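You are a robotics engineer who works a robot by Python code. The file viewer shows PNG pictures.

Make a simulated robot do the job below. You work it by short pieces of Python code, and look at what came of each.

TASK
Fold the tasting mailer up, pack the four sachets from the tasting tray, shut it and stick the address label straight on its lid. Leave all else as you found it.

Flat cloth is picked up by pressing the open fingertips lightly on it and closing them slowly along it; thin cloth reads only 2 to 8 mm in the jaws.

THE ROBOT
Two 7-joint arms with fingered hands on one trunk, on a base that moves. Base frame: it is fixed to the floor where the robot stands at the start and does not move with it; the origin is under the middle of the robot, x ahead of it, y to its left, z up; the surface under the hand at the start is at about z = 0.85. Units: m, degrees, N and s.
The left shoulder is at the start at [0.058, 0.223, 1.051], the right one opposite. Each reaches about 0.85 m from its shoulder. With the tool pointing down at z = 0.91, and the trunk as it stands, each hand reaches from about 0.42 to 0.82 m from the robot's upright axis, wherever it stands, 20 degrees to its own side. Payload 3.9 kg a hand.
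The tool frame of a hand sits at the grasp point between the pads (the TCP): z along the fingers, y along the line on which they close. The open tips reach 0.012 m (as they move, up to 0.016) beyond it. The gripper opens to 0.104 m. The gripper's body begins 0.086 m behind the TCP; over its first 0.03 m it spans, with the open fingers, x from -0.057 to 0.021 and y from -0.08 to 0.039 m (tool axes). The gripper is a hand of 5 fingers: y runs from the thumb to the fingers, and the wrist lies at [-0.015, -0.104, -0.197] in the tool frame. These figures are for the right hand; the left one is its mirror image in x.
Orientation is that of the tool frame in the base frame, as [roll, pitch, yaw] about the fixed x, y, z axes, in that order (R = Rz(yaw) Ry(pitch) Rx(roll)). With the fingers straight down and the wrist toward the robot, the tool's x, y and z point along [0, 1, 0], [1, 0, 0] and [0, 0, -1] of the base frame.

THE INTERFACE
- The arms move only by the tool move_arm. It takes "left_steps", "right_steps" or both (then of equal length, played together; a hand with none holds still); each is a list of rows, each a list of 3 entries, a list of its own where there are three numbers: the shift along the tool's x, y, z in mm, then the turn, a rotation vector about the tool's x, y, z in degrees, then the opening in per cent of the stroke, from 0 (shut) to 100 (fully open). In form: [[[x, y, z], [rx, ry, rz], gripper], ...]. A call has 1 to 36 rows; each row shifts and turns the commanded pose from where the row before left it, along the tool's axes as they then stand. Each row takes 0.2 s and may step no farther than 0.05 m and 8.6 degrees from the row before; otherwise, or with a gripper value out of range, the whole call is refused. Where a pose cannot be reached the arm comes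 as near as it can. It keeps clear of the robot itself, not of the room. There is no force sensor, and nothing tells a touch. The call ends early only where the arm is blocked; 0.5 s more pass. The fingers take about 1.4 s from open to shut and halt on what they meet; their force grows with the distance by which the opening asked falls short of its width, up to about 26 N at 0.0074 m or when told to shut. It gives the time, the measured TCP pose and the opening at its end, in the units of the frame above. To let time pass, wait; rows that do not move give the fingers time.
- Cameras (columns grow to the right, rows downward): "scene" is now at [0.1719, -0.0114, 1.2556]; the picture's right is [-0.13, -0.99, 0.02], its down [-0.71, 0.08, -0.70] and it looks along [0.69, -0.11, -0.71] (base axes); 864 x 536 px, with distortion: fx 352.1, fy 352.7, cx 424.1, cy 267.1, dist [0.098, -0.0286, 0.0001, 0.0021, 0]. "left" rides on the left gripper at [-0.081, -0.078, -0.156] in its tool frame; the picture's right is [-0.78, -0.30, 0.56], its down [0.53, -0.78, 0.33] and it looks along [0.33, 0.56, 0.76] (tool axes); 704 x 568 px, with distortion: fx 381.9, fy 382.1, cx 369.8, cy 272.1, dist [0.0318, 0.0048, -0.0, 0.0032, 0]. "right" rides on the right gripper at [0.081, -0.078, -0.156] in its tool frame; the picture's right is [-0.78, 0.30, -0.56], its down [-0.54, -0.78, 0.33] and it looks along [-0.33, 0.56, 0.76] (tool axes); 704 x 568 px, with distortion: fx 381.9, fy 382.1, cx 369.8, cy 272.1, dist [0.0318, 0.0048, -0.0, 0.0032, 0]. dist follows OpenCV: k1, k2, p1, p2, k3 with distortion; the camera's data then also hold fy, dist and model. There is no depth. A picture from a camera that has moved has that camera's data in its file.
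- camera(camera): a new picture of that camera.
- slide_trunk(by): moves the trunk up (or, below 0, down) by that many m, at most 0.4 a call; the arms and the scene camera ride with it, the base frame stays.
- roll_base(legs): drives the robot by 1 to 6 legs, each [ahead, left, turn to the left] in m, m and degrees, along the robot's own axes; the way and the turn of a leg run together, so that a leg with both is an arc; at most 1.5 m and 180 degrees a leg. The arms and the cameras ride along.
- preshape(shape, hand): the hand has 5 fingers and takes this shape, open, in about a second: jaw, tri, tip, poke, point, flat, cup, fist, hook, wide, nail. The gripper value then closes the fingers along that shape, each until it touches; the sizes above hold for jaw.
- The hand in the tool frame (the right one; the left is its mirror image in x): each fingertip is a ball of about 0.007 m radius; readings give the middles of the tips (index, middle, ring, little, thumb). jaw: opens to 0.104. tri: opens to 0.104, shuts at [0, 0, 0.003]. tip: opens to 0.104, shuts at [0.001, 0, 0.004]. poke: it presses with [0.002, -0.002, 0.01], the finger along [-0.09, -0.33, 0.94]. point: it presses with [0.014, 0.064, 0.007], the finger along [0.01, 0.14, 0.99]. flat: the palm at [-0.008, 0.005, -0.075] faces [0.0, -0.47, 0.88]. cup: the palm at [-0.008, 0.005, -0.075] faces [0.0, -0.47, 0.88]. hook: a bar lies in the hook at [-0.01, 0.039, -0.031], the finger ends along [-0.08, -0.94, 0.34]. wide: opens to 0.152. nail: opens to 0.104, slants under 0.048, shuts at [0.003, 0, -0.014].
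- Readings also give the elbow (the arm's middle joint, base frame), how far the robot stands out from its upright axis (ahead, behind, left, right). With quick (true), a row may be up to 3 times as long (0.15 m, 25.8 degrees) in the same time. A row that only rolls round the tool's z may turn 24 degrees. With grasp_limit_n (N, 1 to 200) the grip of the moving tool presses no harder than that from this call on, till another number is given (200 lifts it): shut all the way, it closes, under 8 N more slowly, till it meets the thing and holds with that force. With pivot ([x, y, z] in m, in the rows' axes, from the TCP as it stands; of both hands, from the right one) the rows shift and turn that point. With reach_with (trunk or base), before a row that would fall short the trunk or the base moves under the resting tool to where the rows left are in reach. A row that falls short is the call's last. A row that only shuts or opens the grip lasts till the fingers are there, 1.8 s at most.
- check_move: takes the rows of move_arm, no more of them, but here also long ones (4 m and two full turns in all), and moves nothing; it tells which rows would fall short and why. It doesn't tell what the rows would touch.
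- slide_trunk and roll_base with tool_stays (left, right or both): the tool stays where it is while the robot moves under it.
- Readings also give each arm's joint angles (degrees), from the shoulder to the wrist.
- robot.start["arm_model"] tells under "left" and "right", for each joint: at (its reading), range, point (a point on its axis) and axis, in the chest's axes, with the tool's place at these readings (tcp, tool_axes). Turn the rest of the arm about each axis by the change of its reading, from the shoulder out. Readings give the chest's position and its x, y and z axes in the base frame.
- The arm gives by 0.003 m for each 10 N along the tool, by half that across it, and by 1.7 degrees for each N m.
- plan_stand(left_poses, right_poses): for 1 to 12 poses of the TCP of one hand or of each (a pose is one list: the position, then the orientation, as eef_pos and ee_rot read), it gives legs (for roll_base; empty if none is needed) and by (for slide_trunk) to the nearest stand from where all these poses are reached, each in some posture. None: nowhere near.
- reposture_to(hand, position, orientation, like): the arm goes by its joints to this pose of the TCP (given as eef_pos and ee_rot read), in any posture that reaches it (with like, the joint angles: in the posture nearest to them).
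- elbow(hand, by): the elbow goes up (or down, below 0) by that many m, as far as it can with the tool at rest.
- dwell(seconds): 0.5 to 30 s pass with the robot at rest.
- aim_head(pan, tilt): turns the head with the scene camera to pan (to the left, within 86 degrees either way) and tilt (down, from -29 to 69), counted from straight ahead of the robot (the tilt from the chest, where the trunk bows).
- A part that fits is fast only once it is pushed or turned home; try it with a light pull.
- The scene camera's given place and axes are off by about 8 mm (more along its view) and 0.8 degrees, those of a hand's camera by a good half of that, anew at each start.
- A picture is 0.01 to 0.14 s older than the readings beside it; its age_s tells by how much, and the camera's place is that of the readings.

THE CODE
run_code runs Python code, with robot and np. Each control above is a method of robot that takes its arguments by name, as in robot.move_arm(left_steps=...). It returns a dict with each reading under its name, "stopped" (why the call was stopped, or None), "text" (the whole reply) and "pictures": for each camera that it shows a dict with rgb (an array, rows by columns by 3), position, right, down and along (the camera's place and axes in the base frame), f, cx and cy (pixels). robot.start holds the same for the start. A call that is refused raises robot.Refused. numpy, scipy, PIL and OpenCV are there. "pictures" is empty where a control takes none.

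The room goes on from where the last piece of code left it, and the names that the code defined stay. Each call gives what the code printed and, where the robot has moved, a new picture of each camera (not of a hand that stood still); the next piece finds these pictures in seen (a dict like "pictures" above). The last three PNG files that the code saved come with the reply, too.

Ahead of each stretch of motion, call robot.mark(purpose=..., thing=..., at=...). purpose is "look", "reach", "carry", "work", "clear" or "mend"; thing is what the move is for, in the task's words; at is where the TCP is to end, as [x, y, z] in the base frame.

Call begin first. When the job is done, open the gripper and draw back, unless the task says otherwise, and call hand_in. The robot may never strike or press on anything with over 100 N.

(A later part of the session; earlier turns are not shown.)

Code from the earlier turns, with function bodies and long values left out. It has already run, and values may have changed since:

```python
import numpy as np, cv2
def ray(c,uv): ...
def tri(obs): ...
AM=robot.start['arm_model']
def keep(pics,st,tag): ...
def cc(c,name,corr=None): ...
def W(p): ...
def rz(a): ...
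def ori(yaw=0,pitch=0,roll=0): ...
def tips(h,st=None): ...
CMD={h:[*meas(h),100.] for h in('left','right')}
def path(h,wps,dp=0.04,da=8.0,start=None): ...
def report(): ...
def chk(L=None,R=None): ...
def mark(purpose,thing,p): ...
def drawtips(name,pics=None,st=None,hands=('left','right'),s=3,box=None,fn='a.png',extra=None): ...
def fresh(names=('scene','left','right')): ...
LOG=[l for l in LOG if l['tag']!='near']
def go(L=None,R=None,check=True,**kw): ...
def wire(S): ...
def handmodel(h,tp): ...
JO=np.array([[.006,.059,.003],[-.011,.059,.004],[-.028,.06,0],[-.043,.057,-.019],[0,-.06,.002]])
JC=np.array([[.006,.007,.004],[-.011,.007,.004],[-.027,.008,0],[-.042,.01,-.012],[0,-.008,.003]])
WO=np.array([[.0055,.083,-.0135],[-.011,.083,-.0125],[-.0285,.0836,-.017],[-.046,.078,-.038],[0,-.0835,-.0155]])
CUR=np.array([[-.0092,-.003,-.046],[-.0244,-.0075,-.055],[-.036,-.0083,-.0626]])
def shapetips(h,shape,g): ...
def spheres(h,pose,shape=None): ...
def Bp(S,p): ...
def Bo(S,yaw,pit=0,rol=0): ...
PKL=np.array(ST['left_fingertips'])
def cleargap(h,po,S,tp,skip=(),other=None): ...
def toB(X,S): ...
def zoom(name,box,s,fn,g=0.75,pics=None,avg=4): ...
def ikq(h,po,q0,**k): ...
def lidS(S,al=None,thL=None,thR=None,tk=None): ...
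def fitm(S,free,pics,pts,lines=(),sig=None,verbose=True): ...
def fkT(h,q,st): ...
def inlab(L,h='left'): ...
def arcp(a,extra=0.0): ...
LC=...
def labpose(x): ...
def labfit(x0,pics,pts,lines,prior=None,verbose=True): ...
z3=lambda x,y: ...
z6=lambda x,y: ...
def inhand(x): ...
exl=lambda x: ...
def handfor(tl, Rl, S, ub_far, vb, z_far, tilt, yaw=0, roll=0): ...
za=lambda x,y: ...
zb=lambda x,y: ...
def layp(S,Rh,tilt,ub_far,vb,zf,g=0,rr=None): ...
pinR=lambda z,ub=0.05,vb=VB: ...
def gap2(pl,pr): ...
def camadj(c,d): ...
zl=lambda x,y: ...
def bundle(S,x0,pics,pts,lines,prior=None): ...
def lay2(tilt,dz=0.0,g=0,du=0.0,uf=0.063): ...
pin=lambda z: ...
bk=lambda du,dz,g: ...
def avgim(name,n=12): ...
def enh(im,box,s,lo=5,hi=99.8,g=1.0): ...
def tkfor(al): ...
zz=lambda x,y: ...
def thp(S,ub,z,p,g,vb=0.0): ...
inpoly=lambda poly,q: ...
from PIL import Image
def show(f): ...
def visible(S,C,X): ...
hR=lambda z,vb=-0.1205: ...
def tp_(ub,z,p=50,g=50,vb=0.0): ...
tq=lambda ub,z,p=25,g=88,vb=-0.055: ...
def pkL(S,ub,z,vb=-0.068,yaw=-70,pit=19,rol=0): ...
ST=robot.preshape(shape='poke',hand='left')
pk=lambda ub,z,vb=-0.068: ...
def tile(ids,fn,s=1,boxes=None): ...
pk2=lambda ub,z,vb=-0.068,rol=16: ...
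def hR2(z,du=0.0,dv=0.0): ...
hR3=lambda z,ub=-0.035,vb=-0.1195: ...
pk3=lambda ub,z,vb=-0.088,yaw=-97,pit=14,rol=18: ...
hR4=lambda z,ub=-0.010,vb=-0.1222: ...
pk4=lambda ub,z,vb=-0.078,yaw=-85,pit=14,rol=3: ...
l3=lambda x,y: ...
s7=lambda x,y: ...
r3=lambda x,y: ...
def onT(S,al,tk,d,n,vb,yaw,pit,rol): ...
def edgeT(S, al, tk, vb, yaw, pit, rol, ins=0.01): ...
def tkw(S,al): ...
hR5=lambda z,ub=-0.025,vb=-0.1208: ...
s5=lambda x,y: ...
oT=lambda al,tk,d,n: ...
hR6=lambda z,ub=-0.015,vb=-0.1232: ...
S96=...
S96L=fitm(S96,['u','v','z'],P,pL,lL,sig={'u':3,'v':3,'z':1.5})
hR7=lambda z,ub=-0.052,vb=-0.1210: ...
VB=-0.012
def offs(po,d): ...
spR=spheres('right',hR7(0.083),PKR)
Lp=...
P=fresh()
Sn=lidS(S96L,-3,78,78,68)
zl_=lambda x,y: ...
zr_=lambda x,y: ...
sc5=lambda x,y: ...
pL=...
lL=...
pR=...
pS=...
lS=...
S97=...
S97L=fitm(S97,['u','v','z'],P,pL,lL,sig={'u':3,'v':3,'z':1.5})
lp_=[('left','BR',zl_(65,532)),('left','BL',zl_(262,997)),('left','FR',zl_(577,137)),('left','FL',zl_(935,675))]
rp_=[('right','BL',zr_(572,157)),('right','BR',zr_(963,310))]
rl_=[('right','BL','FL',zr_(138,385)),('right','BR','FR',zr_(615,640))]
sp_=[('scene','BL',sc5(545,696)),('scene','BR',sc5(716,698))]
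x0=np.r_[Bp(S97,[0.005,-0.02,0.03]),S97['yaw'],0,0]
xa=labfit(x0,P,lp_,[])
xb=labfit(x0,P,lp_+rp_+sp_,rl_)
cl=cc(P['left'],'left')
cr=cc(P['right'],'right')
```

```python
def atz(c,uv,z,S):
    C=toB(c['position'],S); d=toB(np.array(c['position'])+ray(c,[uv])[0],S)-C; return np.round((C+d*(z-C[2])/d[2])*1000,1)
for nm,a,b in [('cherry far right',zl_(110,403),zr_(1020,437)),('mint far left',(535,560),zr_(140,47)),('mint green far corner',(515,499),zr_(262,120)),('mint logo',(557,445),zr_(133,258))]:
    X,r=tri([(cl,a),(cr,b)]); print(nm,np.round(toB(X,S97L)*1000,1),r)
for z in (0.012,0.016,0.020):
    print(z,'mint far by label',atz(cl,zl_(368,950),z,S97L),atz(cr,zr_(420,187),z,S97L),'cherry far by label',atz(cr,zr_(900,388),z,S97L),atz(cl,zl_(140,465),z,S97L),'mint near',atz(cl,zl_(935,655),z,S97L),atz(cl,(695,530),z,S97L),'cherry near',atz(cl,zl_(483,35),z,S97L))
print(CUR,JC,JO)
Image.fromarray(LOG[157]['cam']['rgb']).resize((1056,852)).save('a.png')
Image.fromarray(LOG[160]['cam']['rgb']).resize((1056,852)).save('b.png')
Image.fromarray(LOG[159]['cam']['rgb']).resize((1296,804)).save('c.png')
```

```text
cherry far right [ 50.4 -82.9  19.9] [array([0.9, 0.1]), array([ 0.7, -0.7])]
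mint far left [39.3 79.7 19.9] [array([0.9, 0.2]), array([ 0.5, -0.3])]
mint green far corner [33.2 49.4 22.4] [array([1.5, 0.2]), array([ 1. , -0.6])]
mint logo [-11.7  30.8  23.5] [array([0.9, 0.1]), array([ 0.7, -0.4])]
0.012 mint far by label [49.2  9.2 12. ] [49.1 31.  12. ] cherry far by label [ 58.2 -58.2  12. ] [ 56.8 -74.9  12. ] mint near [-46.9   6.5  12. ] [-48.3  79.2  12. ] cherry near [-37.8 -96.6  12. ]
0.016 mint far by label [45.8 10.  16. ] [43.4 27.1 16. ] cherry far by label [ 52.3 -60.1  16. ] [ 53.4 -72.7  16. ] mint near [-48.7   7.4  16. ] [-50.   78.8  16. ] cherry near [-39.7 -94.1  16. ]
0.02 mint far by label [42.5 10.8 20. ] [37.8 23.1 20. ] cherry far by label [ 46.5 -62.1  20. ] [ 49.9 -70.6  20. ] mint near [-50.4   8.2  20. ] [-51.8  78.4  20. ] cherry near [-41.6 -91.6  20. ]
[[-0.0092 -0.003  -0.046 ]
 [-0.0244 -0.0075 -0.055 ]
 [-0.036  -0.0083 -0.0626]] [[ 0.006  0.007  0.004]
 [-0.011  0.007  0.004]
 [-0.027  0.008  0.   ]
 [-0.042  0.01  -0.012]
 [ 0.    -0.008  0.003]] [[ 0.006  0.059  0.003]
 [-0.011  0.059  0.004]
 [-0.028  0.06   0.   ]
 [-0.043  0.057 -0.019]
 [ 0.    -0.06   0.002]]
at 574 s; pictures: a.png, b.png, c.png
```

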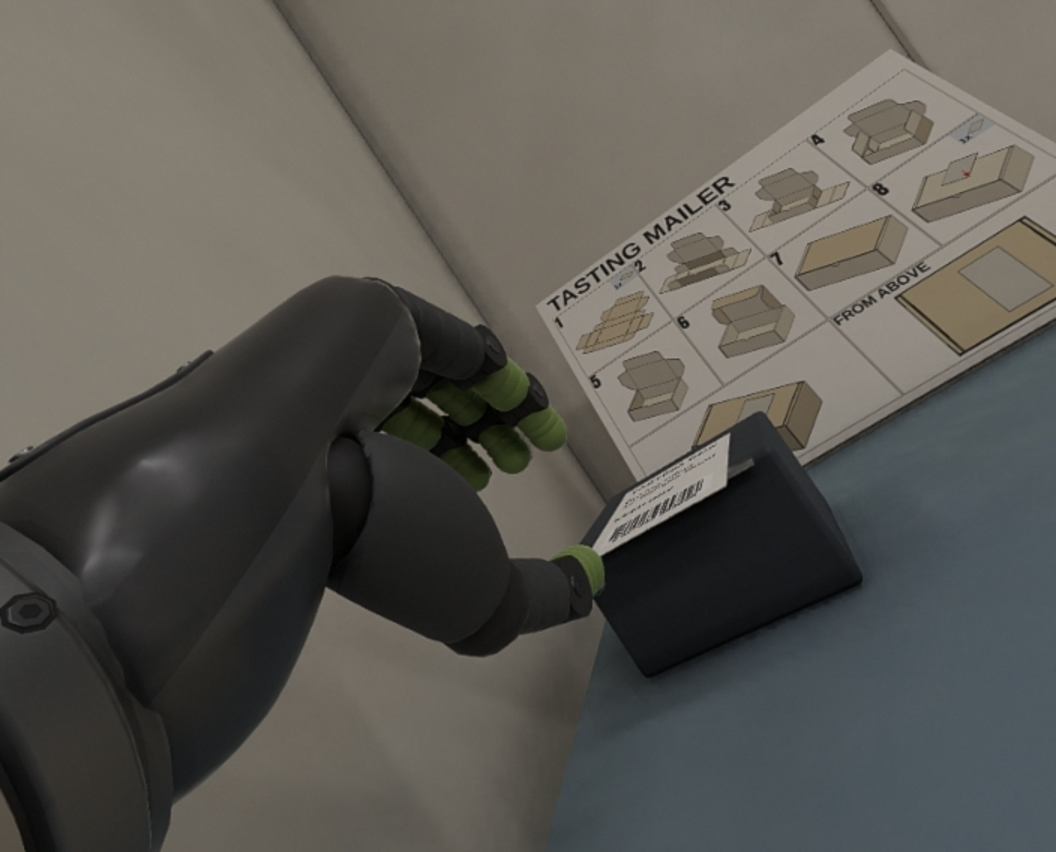

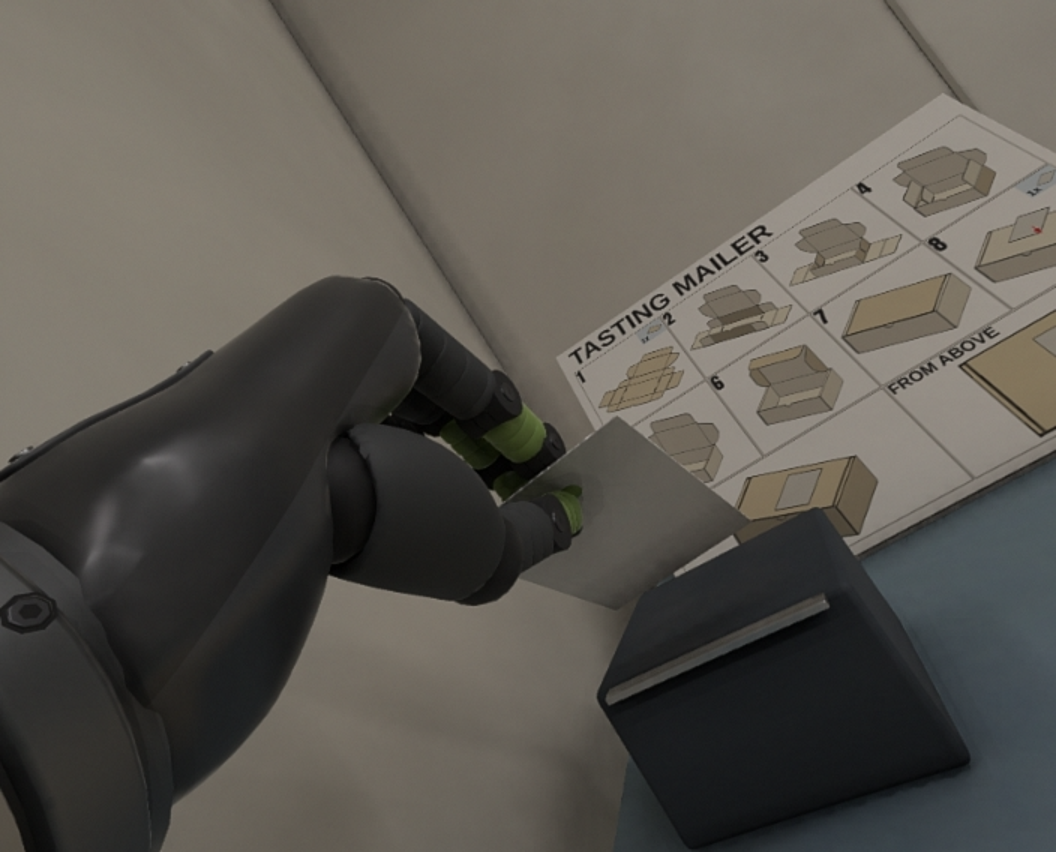

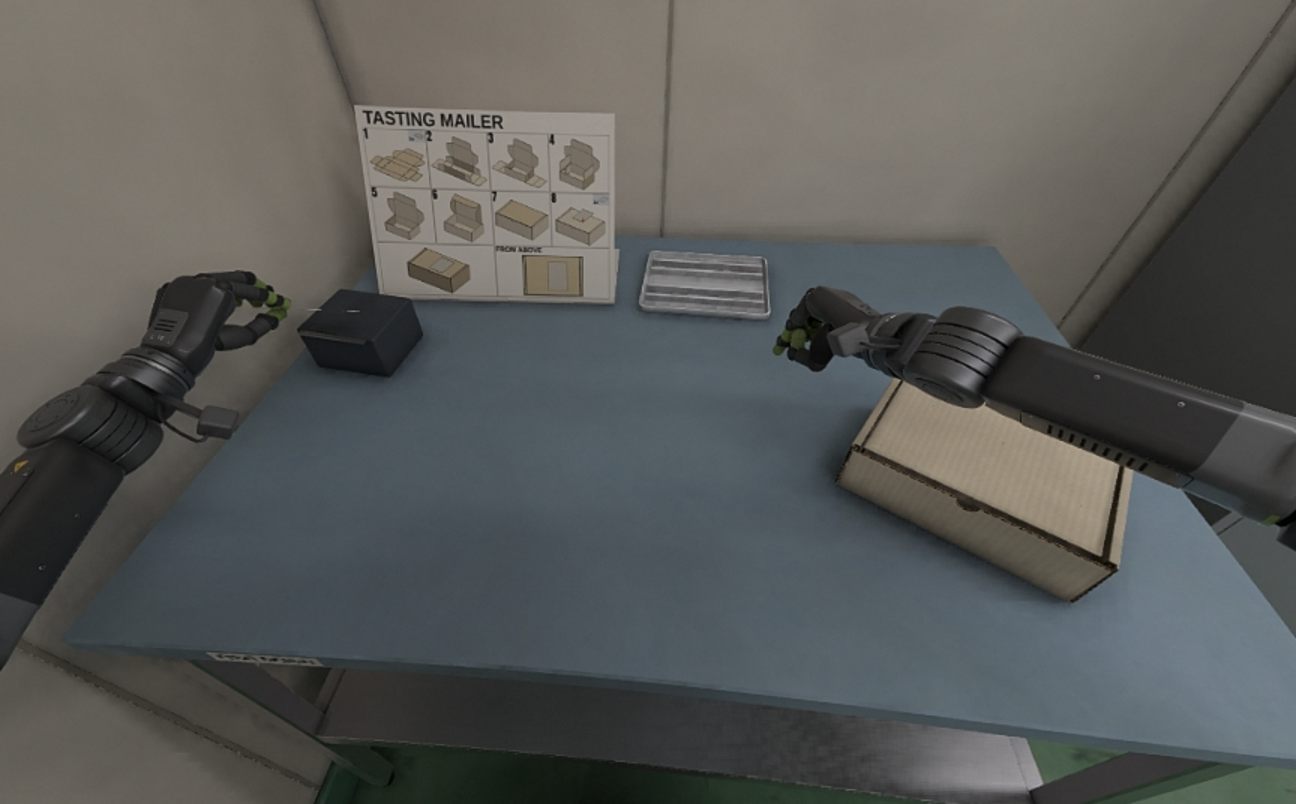

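```python
print(np.round(WO*1000,1))
qL=np.array(ST['left_joint angles']); qR=np.array(ST['right_joint angles'])
for yaw in (-90,-80):
 for pit in (10,19):
  for rol in (26,32,38):
    po=pkL(S97L,0.0725,0.0235,-0.028,yaw,pit,rol); q,e,el,wr,mg=ikq('left',po,qL)
    n_=rz(S97L['yaw'])@[1,0,0]; ext=8.5*(po[1]@[0.09,-0.33,0.94])@n_+4.5*abs((po[1]@[1,0,-0.09])@n_)+6*(po[1]@[0,0.94,0.33])@n_
    print(yaw,pit,rol,round(ext,1),cleargap('left',po,S97L,PKL,skip=[('index3','back'),('index3','base'),('index2','back')]),round(e,1),round(mg),np.round(el,2),np.round(q))
print('extract right')
for g in (84,90):
    tp=shapetips('right','wide',g); print(np.round(tp*1000,1).tolist())
    po=[Bp(S97,[-0.002,-0.022,0.016]),Bo(S97,0,0,0),g]; q,e,el,wr,mg=ikq('right',po,qR); print(cleargap('right',po,S97,'wide'),round(e,1),round(mg),np.round(el,2),np.round(q))
for v in (-0.62,-0.68,-0.72):
  for hd in (-20,-10,0):
    po=[np.array([-0.19,v,0.005]),ori(hd,0,0),80]; q2,e,el,wr,mg=ikq('right',po,q)
    pl=[np.array([-0.19,v,0.0])+rz(hd)@[-0.040,0,0.002],ori(hd-90,0,8),80]; q3,e3,el3,wr3,mg3=ikq('left',pl,qL)
    print(v,hd,'park R',round(e,1),round(mg),np.round(el,2),np.round(q2),'| repick L',round(e3,1),round(mg3),np.round(el3,2),np.round(q3))
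pl=[Bp(S97,[-0.035,-0.02,0.082]),Bo(S97,-90,0,8),80]; q3,e3,el3,wr3,mg3=ikq('left',pl,qL); print('place L',round(e3,1),round(mg3),np.round(el3,2),np.round(q3))
```

```text
[[  5.5  83.  -13.5]
 [-11.   83.  -12.5]
 [-28.5  83.6 -17. ]
 [-46.   78.  -38. ]
 [  0.  -83.5 -15.5]]
-90 10 26 8.9 (-11, 'wrist|dustL') 15.7 5 [-0.03 -0.29  0.27] [  74.   -4.  -60.    7.  111.  -55. -115.]
-90 10 32 9.5 (-2, 'little1|lid') 2.2 5 [-0.03 -0.29  0.27] [  72.   -4.  -56.    7.  111.  -52. -121.]
-90 10 38 10.0 (-12, 'camera|front') 0.0 27 [-0.01 -0.25  0.22] [  64.    4.  -53.   29.  100.  -45. -112.]
-90 19 26 8.9 (-22, 'wrist|dustL') 20.7 5 [-0.03 -0.28  0.26] [  72.   -2.  -65.    7.  128.  -57. -120.]
-90 19 32 9.5 (-15, 'camera|front') 7.7 5 [-0.03 -0.28  0.26] [  71.   -2.  -70.    7.  137.  -54. -127.]
-90 19 38 10.0 (-20, 'camera|front') 0.0 20 [-0.02 -0.25  0.22] [  63.    1.  -42.   22.  106.  -49. -124.]
-80 10 26 9.5 (-9, 'little1|lid') 0.0 15 [-0.03 -0.28  0.25] [  70.   -2.  -49.   17.   93.  -48. -100.]
-80 10 32 10.0 (-3, 'little1|lid') 0.0 28 [-0.01 -0.24  0.23] [ 66.   5. -60.  34.  96. -39. -92.]
-80 10 38 10.5 (-2, 'camera|front') 0.0 32 [ 0.   -0.22  0.22] [ 63.   9. -64.  43.  93. -31. -88.]
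-80 19 26 9.6 (-8, 'little1|lid') 0.0 10 [-0.03 -0.28  0.25] [  69.   -2.  -46.   12.  106.  -50. -111.]
-80 19 32 10.2 (-7, 'camera|front') 0.0 28 [-0.01 -0.24  0.21] [  62.    5.  -51.   33.  103.  -40. -103.]
-80 19 38 10.6 (-4, 'camera|front') 0.0 31 [-0.01 -0.22  0.19] [  58.    8.  -51.   42.   99.  -33. -101.]
extract right
[[5.8, 70.8, -5.1], [-11.0, 70.8, -4.1], [-28.2, 71.6, -8.4], [-44.5, 67.3, -28.3], [0.0, -71.6, -6.6]]
(0, 'thumb3|front') 0.0 9 [-0.29 -0.48  0.16] [ 47. -14. -25.  57. -12. -74.  35.]
[[5.7, 75.4, -8.3], [-11.0, 75.4, -7.3], [-28.3, 76.1, -11.6], [-45.0, 71.3, -32.0], [0.0, -76.0, -9.9]]
(-4, 'thumb3|front') 0.0 9 [-0.29 -0.48  0.16] [ 47. -14. -25.  57. -12. -74.  35.]
-0.62 -20 park R 0.0 25 [-0.57 -0.56  0.08] [ 14.  27. -21. 119.  26. -82.  12.] | repick L 0.0 24 [-0.03 -0.25  0.2 ] [ 62.   1. -87.  89.  41. -59.  20.]
-0.62 -10 park R 0.0 27 [-0.57 -0.57  0.09] [ 15.  30. -21. 117.  35. -79.   3.] | repick L 0.0 22 [-0.05 -0.26  0.19] [ 60.  -1. -86.  88.  34. -64.  31.]
-0.62 0 park R 0.0 30 [-0.57 -0.58  0.09] [ 17.  32. -21. 114.  44. -77.  -8.] | repick L 0.0 19 [-0.06 -0.27  0.2 ] [ 60.  -4. -87.  86.  29. -69.  42.]
-0.68 -20 park R 0.0 33 [-0.54 -0.55  0.07] [ 16.  23. -10. 111.  29. -82.  -1.] | repick L 0.0 15 [-0.07 -0.29  0.22] [ 64.  -8. -86.  72.  47. -54.  12.]
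-0.68 -10 park R 0.0 35 [-0.55 -0.57  0.08] [ 18.  27. -12. 108.  39. -80.  -9.] | repick L 0.0 13 [-0.08 -0.3   0.21] [ 64. -10. -86.  71.  39. -58.  26.]
-0.68 0 park R 0.0 38 [-0.56 -0.59  0.1 ] [ 20.  32. -16. 105.  49. -77. -17.] | repick L 0.0 10 [-0.09 -0.32  0.23] [ 67. -13. -91.  68.  37. -60.  40.]
-0.72 -20 park R 0.0 29 [-0.5  -0.53  0.06] [ 18.  14.   1. 104.  26. -86. -16.] | repick L 0.0 8 [-0.1  -0.32  0.24] [ 68. -15. -89.  57.  56. -48.   7.]
-0.72 -10 park R 0.0 33 [-0.53 -0.57  0.08] [ 20.  23.  -5. 101.  39. -82. -18.] | repick L 0.0 5 [-0.11 -0.33  0.25] [ 70. -18. -93.  56.  50. -49.  23.]
-0.72 0 park R 0.0 38 [-0.55 -0.6   0.11] [ 24.  32. -13.  97.  52. -77. -24.] | repick L 0.0 2 [-0.12 -0.34  0.25] [ 70. -21. -95.  53.  45. -53.  36.]
place L 0.0 37 [ 0.03 -0.22  0.28] [ 76.  14. -72.  51. 100. -68. -69.]
at 574 s; pictures: none, as the robot has not moved
```

```python
for sh,g in (('jaw',74),('wide',82)):
    tp=shapetips('left',sh,g); Pm,r,n=handmodel('left',tp)
    print(sh,[ (k,round(np.degrees(np.arctan2(*(Pm[n==k][-1]-Pm[n==k][0])[1:])),1)) for k in('index3','middle3','thumb3')])
PTL=PKL.copy(); PTL[0]=[-0.014,0.063,0.000]
def ptL(S,ub,z,vb,yaw,pit,rol=0):
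    R_=Bo(S,yaw,pit,rol); return [Bp(S,[ub,vb,z])-R_@PTL[0],R_,0]
for yaw in (0,-15,-30):
  for pit in (-8,-3):
    po=ptL(S97L,0.0728,0.022,-0.028,yaw,pit); q,e,el,wr,mg=ikq('left',po,qL)
    print(yaw,pit,cleargap('left',po,S97L,PTL,skip=[('index3','back'),('index3','base'),('index2','back'),('index1','back')]),round(e,1),round(mg),np.round(el,2),np.round(q))
for yaw,pit,rol in [(-90,3,0),(-90,3,4),(-85,3,2)]:
  for z in (0.021,0.10):
    po=[Bp(S97L,[-0.062,-0.028,z]),Bo(S97L,yaw,pit,rol),90]; q,e,el,wr,mg=ikq('left',po,qL); print('grip',yaw,pit,rol,z,cleargap('left',po,S97L,'jaw',skip=[(k,'base') for k in('index3','middle3','ring3','thumb3')]),round(e,1),round(mg),np.round(el,2),np.round(q))
for v in (-0.5,-0.55,-0.6):
  for hd in (-20,-10):
    pl=[np.array([-0.232,v,0.0]),ori(hd-90,3,2),80]; q3,e3,el3,wr3,mg3=ikq('left',pl,qL); print('park',v,hd,round(e3,1),round(mg3),np.round(el3,2),np.round(wr3,2),np.round(q3))
print(np.array(AM['left']['range']))
```

```text
jaw [('index3', np.float64(-22.4)), ('middle3', np.float64(-26.6)), ('thumb3', np.float64(-13.1))]
wide [('index3', np.float64(0.8)), ('middle3', np.float64(-6.9)), ('thumb3', np.float64(-28.1))]
0 -8 (12, 'index1|lid') 0.0 29 [ 0.01 -0.25  0.29] [ 78.   6. -88.  50.  59. -60.  46.]
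0 -3 (15, 'index1|lid') 0.0 32 [ 0.02 -0.24  0.28] [ 78.   9. -91.  57.  53. -57.  54.]
-15 -8 (11, 'index1|lid') 0.0 31 [ 0.02 -0.24  0.28] [ 77.   8. -86.  47.  68. -55.  23.]
-15 -3 (14, 'index1|lid') 0.0 35 [ 0.02 -0.22  0.27] [ 74.  12. -82.  55.  59. -53.  28.]
-30 -8 (5, 'palm|lid') 0.0 29 [ 0.01 -0.25  0.28] [ 75.   6. -77.  38.  75. -55.  -6.]
-30 -3 (11, 'palm|lid') 0.0 34 [ 0.02 -0.23  0.27] [ 74.  11. -81.  46.  75. -49.  -2.]
grip -90 3 0 0.021 (6, 'index3|front') 0.0 34 [ 0.02 -0.22  0.25] [ 70.  11. -72.  44. 104. -70. -74.]
grip -90 3 0 0.1 (23, 'index3|front') 0.0 37 [ 0.03 -0.22  0.28] [ 76.  14. -70.  51. 105. -74. -65.]
grip -90 3 4 0.021 (5, 'index1|front') 0.0 36 [ 0.02 -0.21  0.24] [ 67.  13. -68.  51.  99. -67. -71.]
grip -90 3 4 0.1 (23, 'index3|front') 0.0 40 [ 0.04 -0.2   0.28] [ 76.  17. -73.  58. 104. -69. -64.]
grip -85 3 2 0.021 (6, 'thumb1|front') 0.0 38 [ 0.03 -0.2   0.24] [ 69.  15. -73.  52. 101. -63. -66.]
grip -85 3 2 0.1 (20, 'thumb3|front') 0.0 40 [ 0.04 -0.2   0.28] [ 74.  17. -70.  59. 100. -69. -58.]
park -0.5 -20 0.0 31 [ 0.01 -0.16  0.18] [-0.19 -0.4   0.19] [ 55.  18. -87. 113.  37. -59.  26.]
park -0.5 -10 0.0 29 [-0.   -0.16  0.17] [-0.2  -0.39  0.19] [ 53.  17. -86. 115.  28. -66.  38.]
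park -0.55 -20 0.0 35 [ 0.   -0.21  0.2 ] [-0.19 -0.45  0.19] [ 61.  12. -90. 102.  42. -54.  26.]
park -0.55 -10 0.0 33 [-0.   -0.21  0.2 ] [-0.2  -0.44  0.19] [ 62.  10. -92. 104.  33. -60.  42.]
park -0.6 -20 0.0 27 [-0.03 -0.24  0.19] [-0.19 -0.49  0.19] [ 60.   4. -85.  90.  45. -54.  18.]
park -0.6 -10 0.0 26 [-0.03 -0.24  0.19] [-0.2  -0.49  0.19] [ 59.   3. -86.  92.  36. -59.  33.]
[[ -66.  170.]
 [ -23.  147.]
 [-147.  147.]
 [   2.  144.]
 [-164.  164.]
 [-115.  115.]
 [-172.  172.]]
at 574 s; pictures: none, as the robot has not moved
```

```python
P=fresh()
for n in P: Image.fromarray(P[n]['rgb']).resize((P[n]['rgb'].shape[1]*3//2,P[n]['rgb'].shape[0]*3//2),Image.LANCZOS).save(n+'.png')
print(toB(W(CMD['left'][0]),S97), toB(W(CMD['right'][0]),S97))
print(np.round(toB(W(tips('right')),S97),4))
print(np.round(toB(W(tips('left')),S97),4))
```

```text
[-0.02330723 -0.03161119  0.15      ] [-0.04989929 -0.13013033  0.07619983]
[[-0.0421 -0.127   0.082 ]
 [-0.0673 -0.1616  0.1139]
 [-0.0677 -0.1803  0.1128]
 [-0.0689 -0.1945  0.1134]
 [-0.0701 -0.1465  0.1151]]
[[-0.0215 -0.0305  0.146 ]
 [-0.0292 -0.0225  0.196 ]
 [-0.0167 -0.0186  0.2092]
 [-0.0094 -0.0156  0.2199]
 [-0.0418 -0.0247  0.1851]]
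at 574 s; pictures: scene.png, left.png, right.png
```

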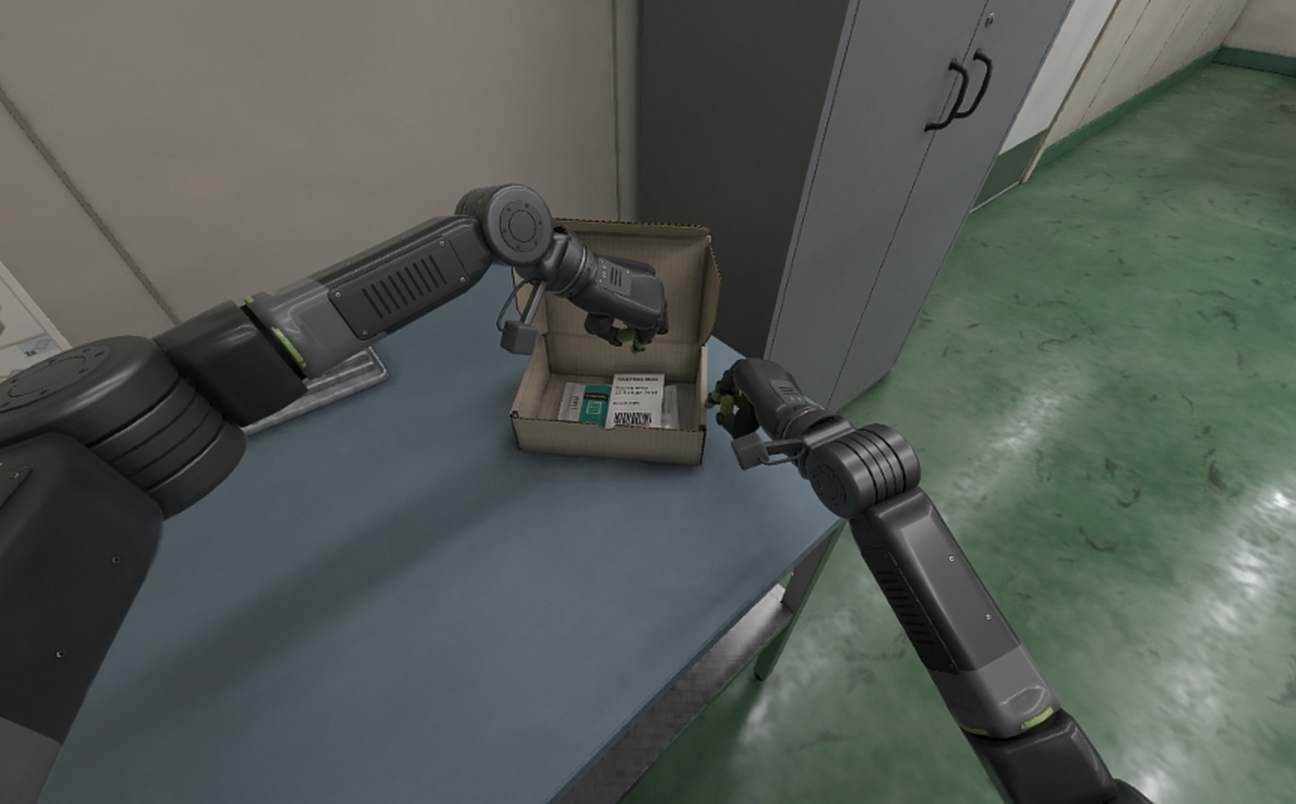

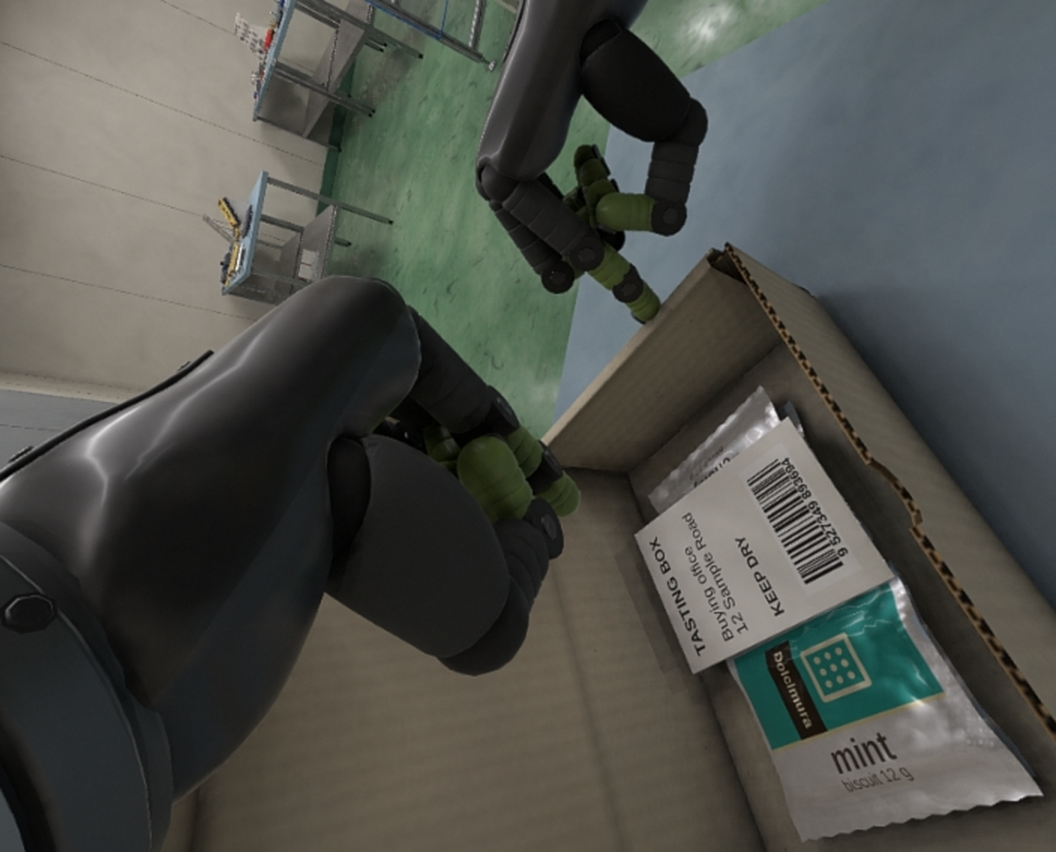

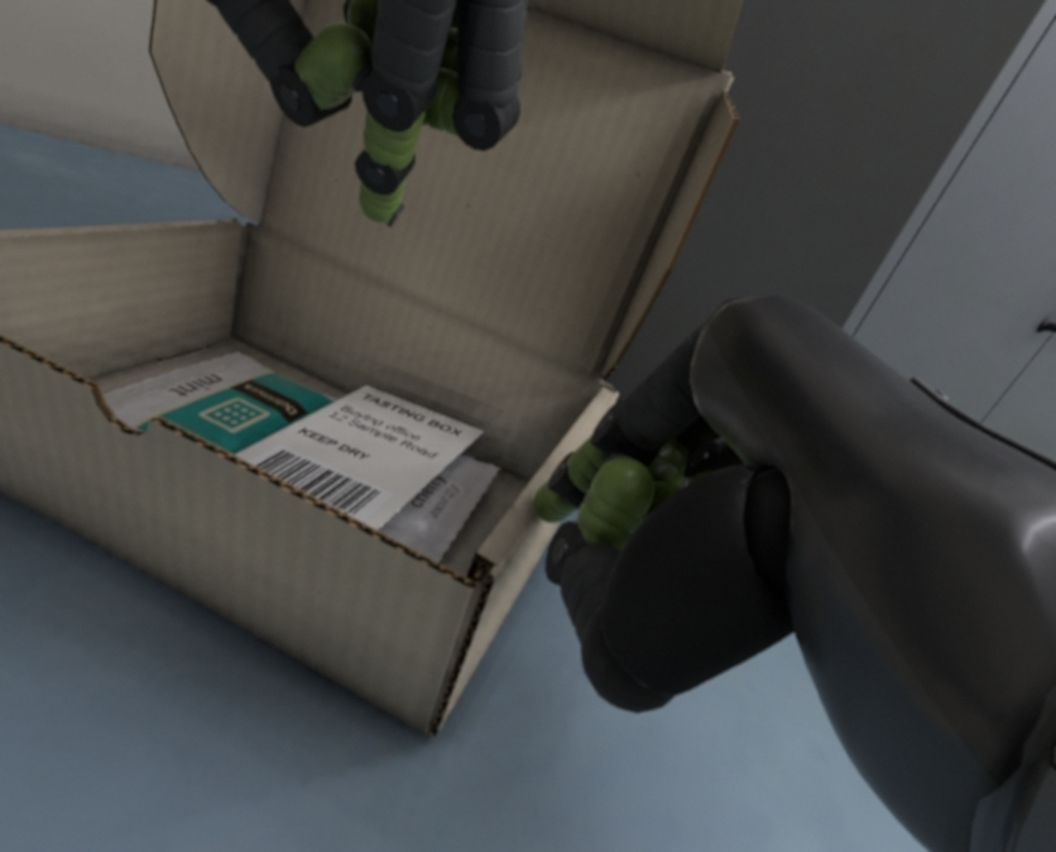

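```python
S=S97
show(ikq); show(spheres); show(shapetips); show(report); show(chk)
print(PTL)
qL=np.array(ST['left']['joints']) if 'left' in ST and isinstance(ST['left'],dict) and 'joints' in ST['left'] else None
print(ST.keys())
```

```text
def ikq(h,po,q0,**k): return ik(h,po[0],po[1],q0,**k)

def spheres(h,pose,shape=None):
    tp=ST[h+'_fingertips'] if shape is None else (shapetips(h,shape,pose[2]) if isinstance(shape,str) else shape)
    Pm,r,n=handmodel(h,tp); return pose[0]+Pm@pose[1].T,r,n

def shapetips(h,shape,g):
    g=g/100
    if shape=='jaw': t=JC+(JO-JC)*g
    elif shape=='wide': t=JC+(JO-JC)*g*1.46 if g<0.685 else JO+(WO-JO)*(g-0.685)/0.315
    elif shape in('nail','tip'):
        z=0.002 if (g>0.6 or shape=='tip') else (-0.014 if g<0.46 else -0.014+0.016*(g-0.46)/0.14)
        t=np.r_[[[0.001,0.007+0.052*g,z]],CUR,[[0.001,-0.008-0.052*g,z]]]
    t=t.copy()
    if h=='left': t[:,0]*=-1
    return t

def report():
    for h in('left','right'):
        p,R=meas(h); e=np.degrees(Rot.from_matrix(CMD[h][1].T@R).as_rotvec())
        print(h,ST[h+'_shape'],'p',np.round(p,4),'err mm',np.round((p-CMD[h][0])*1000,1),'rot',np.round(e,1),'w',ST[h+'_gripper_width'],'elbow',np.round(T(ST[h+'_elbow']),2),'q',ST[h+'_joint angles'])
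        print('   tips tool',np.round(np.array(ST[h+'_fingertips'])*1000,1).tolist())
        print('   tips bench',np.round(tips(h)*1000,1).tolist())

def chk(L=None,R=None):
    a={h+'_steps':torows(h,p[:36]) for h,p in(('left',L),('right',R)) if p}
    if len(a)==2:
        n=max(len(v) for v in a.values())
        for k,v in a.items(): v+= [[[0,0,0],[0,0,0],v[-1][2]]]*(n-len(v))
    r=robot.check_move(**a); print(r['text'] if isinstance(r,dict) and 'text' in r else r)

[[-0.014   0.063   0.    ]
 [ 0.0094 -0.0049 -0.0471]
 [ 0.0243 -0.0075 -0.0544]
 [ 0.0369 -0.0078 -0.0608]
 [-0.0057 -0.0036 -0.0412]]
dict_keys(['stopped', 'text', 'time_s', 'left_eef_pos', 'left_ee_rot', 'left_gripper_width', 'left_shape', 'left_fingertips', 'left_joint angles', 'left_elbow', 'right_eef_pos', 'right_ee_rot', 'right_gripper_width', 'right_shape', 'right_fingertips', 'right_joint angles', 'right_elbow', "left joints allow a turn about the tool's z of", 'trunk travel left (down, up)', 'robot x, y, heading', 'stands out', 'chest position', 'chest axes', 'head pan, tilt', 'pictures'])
at 574 s; pictures: none, as the robot has not moved
```

```python
q=np.array(ST['left_joint angles'],float)
print(q)
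for yaw,pit,rol in [(-10,-6,0),(0,-8,0),(-20,-5,0),(-15,-8,0)]:
    qq=q.copy(); out=[]
    for ub,z in [(0.04,0.125),(0.0725,0.09),(0.0728,0.022),(0.056,0.026),(0.041,0.03)]:
        po=ptL(S,ub,z,-0.028,yaw,pit,rol)
        r=ikq('left',po,qq); qq=r[0]
        out.append((np.round(r[0]).astype(int).tolist(),np.round(r[1],4),np.round(r[4],1),cleargap('left',po,S,PTL)))
    print(yaw,pit,rol)
    for o in out: print('   ',o)
```

```text
[ 80.4  22.1 -76.   68.9  98.6 -54.5 -62. ]
-10 -6 0
    ([92, 17, -96, 71, 72, -61, 44], np.float64(0.0042), np.float64(40.3), (48, 'index2|lid'))
    ([83, 12, -85, 57, 64, -62, 34], np.float64(0.0044), np.float64(34.7), (10, 'index2|lid'))
    ([74, 9, -80, 52, 56, -58, 32], np.float64(0.002), np.float64(32.4), (1, 'index2|back'))
    ([72, 12, -77, 60, 52, -62, 35], np.float64(0.001), np.float64(35.3), (18, 'index2|back'))
    ([71, 15, -77, 66, 51, -64, 38], np.float64(0.0001), np.float64(37.8), (23, 'index3|base'))
0 -8 0
    ([92, 14, -94, 69, 69, -68, 54], np.float64(0.0066), np.float64(36.9), (47, 'index2|lid'))
    ([85, 8, -88, 55, 64, -66, 46], np.float64(0.0008), np.float64(31.4), (10, 'index2|lid'))
    ([75, 6, -81, 50, 53, -63, 44], np.float64(0.0019), np.float64(29.1), (1, 'index2|back'))
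    ([73, 9, -79, 58, 50, -66, 47], np.float64(0.0001), np.float64(32.2), (18, 'index2|back'))
    ([74, 12, -81, 64, 50, -68, 51], np.float64(0.0001), np.float64(34.8), (23, 'index3|base'))
-20 -5 0
    ([89, 19, -91, 69, 74, -59, 29], np.float64(0.0044), np.float64(42.5), (48, 'index2|lid'))
    ([80, 13, -80, 55, 68, -60, 19], np.float64(0.0006), np.float64(36.1), (10, 'index2|lid'))
    ([72, 10, -75, 50, 61, -55, 15], np.float64(0.0017), np.float64(33.5), (2, 'index2|back'))
    ([70, 14, -73, 58, 57, -58, 19], np.float64(0.0001), np.float64(36.5), (19, 'index2|back'))
    ([70, 16, -73, 64, 55, -60, 23], np.float64(0.0), np.float64(39.3), (23, 'index3|base'))
-15 -8 0
    ([91, 17, -93, 67, 76, -62, 34], np.float64(0.004), np.float64(39.9), (47, 'index2|lid'))
    ([82, 11, -82, 53, 68, -63, 24], np.float64(0.0034), np.float64(33.6), (10, 'index2|lid'))
    ([74, 8, -77, 48, 61, -59, 21], np.float64(0.002), np.float64(31.1), (1, 'index2|back'))
    ([72, 11, -75, 56, 57, -62, 25], np.float64(0.0001), np.float64(34.4), (18, 'index2|back'))
    ([72, 14, -76, 62, 56, -63, 29], np.float64(0.0001), np.float64(37.3), (23, 'index3|base'))
at 574 s; pictures: none, as the robot has not moved
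```

```python
S=S97
pR,RR,gR=CMD['right']
Rb=rz(S['yaw'])
Rp=path('right',[(pR+Rb@np.array([0,-0.002,0.012]),RR,0,2),(pR+Rb@np.array([-0.005,-0.035,0.05]),RR,0,6)])
po=ptL(S,0.035,0.125,-0.028,-20,-5)
Lp=path('left',[(po[0],po[1],0)])
print(len(Lp),len(Rp))
for i,p in enumerate(Lp): print(cleargap('left',p,S,PKL),end=' ')
mark('mend','address label',po[0])
go(L=Lp,R=Rp,quiet=True)
ST=robot.preshape(shape='point',hand='left')
report()
```

```text
10 8
(57, 'palm|tuck') (53, 'palm|tuck') (50, 'palm|tuck') (47, 'palm|tuck') (46, 'palm|tuck') (45, 'palm|tuck') (46, 'palm|tuck') (47, 'palm|tuck') (49, 'palm|tuck') (52, 'palm|tuck') left point p [ 0.0885 -0.5798  0.1289] err mm [ 0.3 -1.4 -1.6] rot [ 0.2 -0.3 -0. ] w 0.0 elbow [ 0.06 -0.19  0.34] q [87.9, 20.4, -88.4, 71.4, 72.1, -60.8, 29.3]
   tips tool [[-14.4, 66.2, -0.6], [9.3, -7.6, -51.8], [25.0, -10.3, -56.3], [36.9, -10.5, -59.8], [-19.2, 33.1, -27.4]]
   tips bench [[101.7, -646.0, 123.6], [96.1, -573.3, 181.1], [109.6, -564.9, 185.8], [120.6, -560.3, 189.2], [85.2, -619.9, 153.3]]
right poke p [-0.06   -0.6708  0.1264] err mm [0.8 0.2 0.2] rot [ 0.2 -0.1  0.1] w 0.0001 elbow [-0.51 -0.57  0.08] q [22.5, 22.6, -17.7, 111.2, 26.9, -51.8, 26.7]
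   tips tool [[2.4, 0.1, 3.2], [-8.6, -3.6, -46.6], [-25.1, -7.0, -54.8], [-36.8, -9.7, -62.5], [5.9, -3.3, -41.4]]
   tips bench [[-57.0, -668.7, 124.8], [-94.1, -678.5, 158.6], [-107.9, -691.2, 157.6], [-119.0, -700.1, 158.3], [-85.1, -666.1, 159.7]]
at 578 s; pictures: scene, right, left
```

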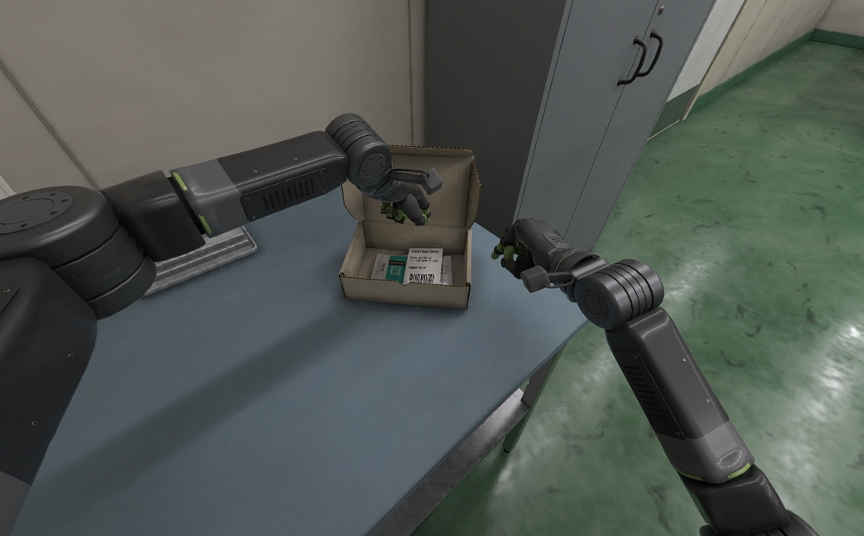

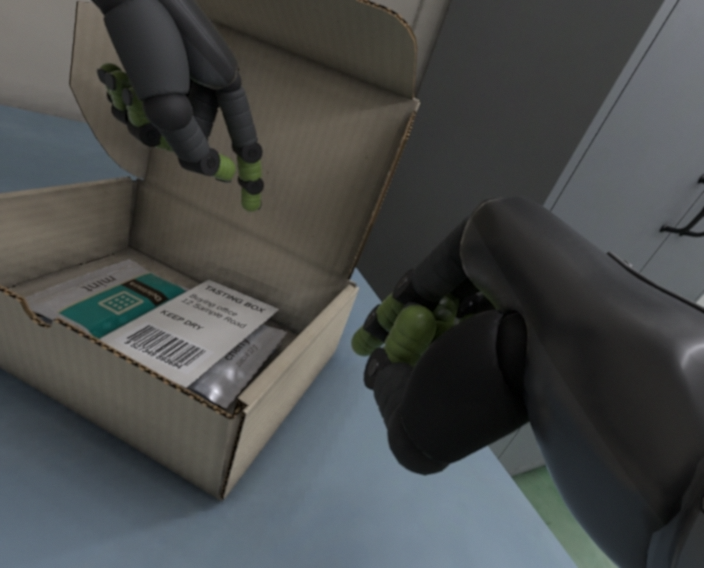

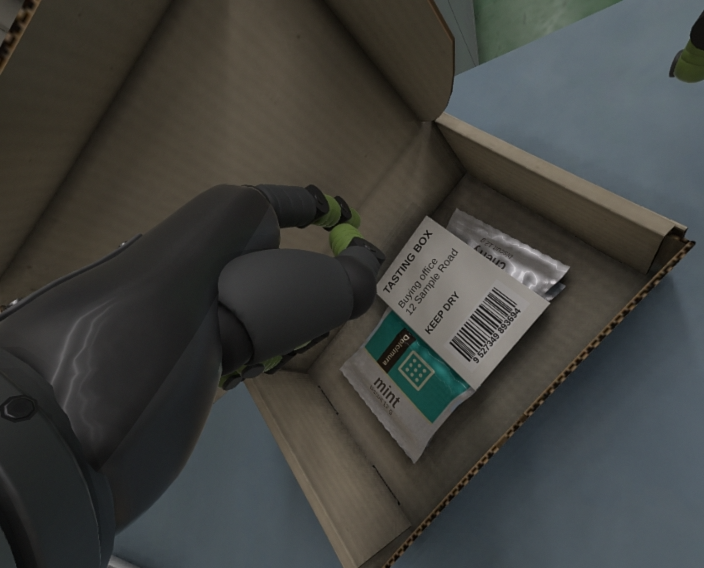

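```python
CMD['left'][2]=0
PTL=np.array(ST['left_fingertips'])
P=fresh(); keep(P,ST,'point above')
drawtips('left',pics=P,s=3,box=(220,80,704,568),fn='a.png',extra=wire(S97))
drawtips('right',pics=P,s=3,box=(0,100,420,520),fn='b.png',extra=wire(S97))
zoom('left',(330,180,600,480),4,'c.png')
print(LC)
```

```text
{'FL': array([-0.05780668,  0.0383753 ,  0.        ]), 'FR': array([-0.05780668, -0.0383753 ,  0.        ]), 'BL': array([0.05780668, 0.0383753 , 0.        ]), 'BR': array([ 0.05780668, -0.0383753 ,  0.        ])}
at 578 s; pictures: a.png, b.png, c.png
```

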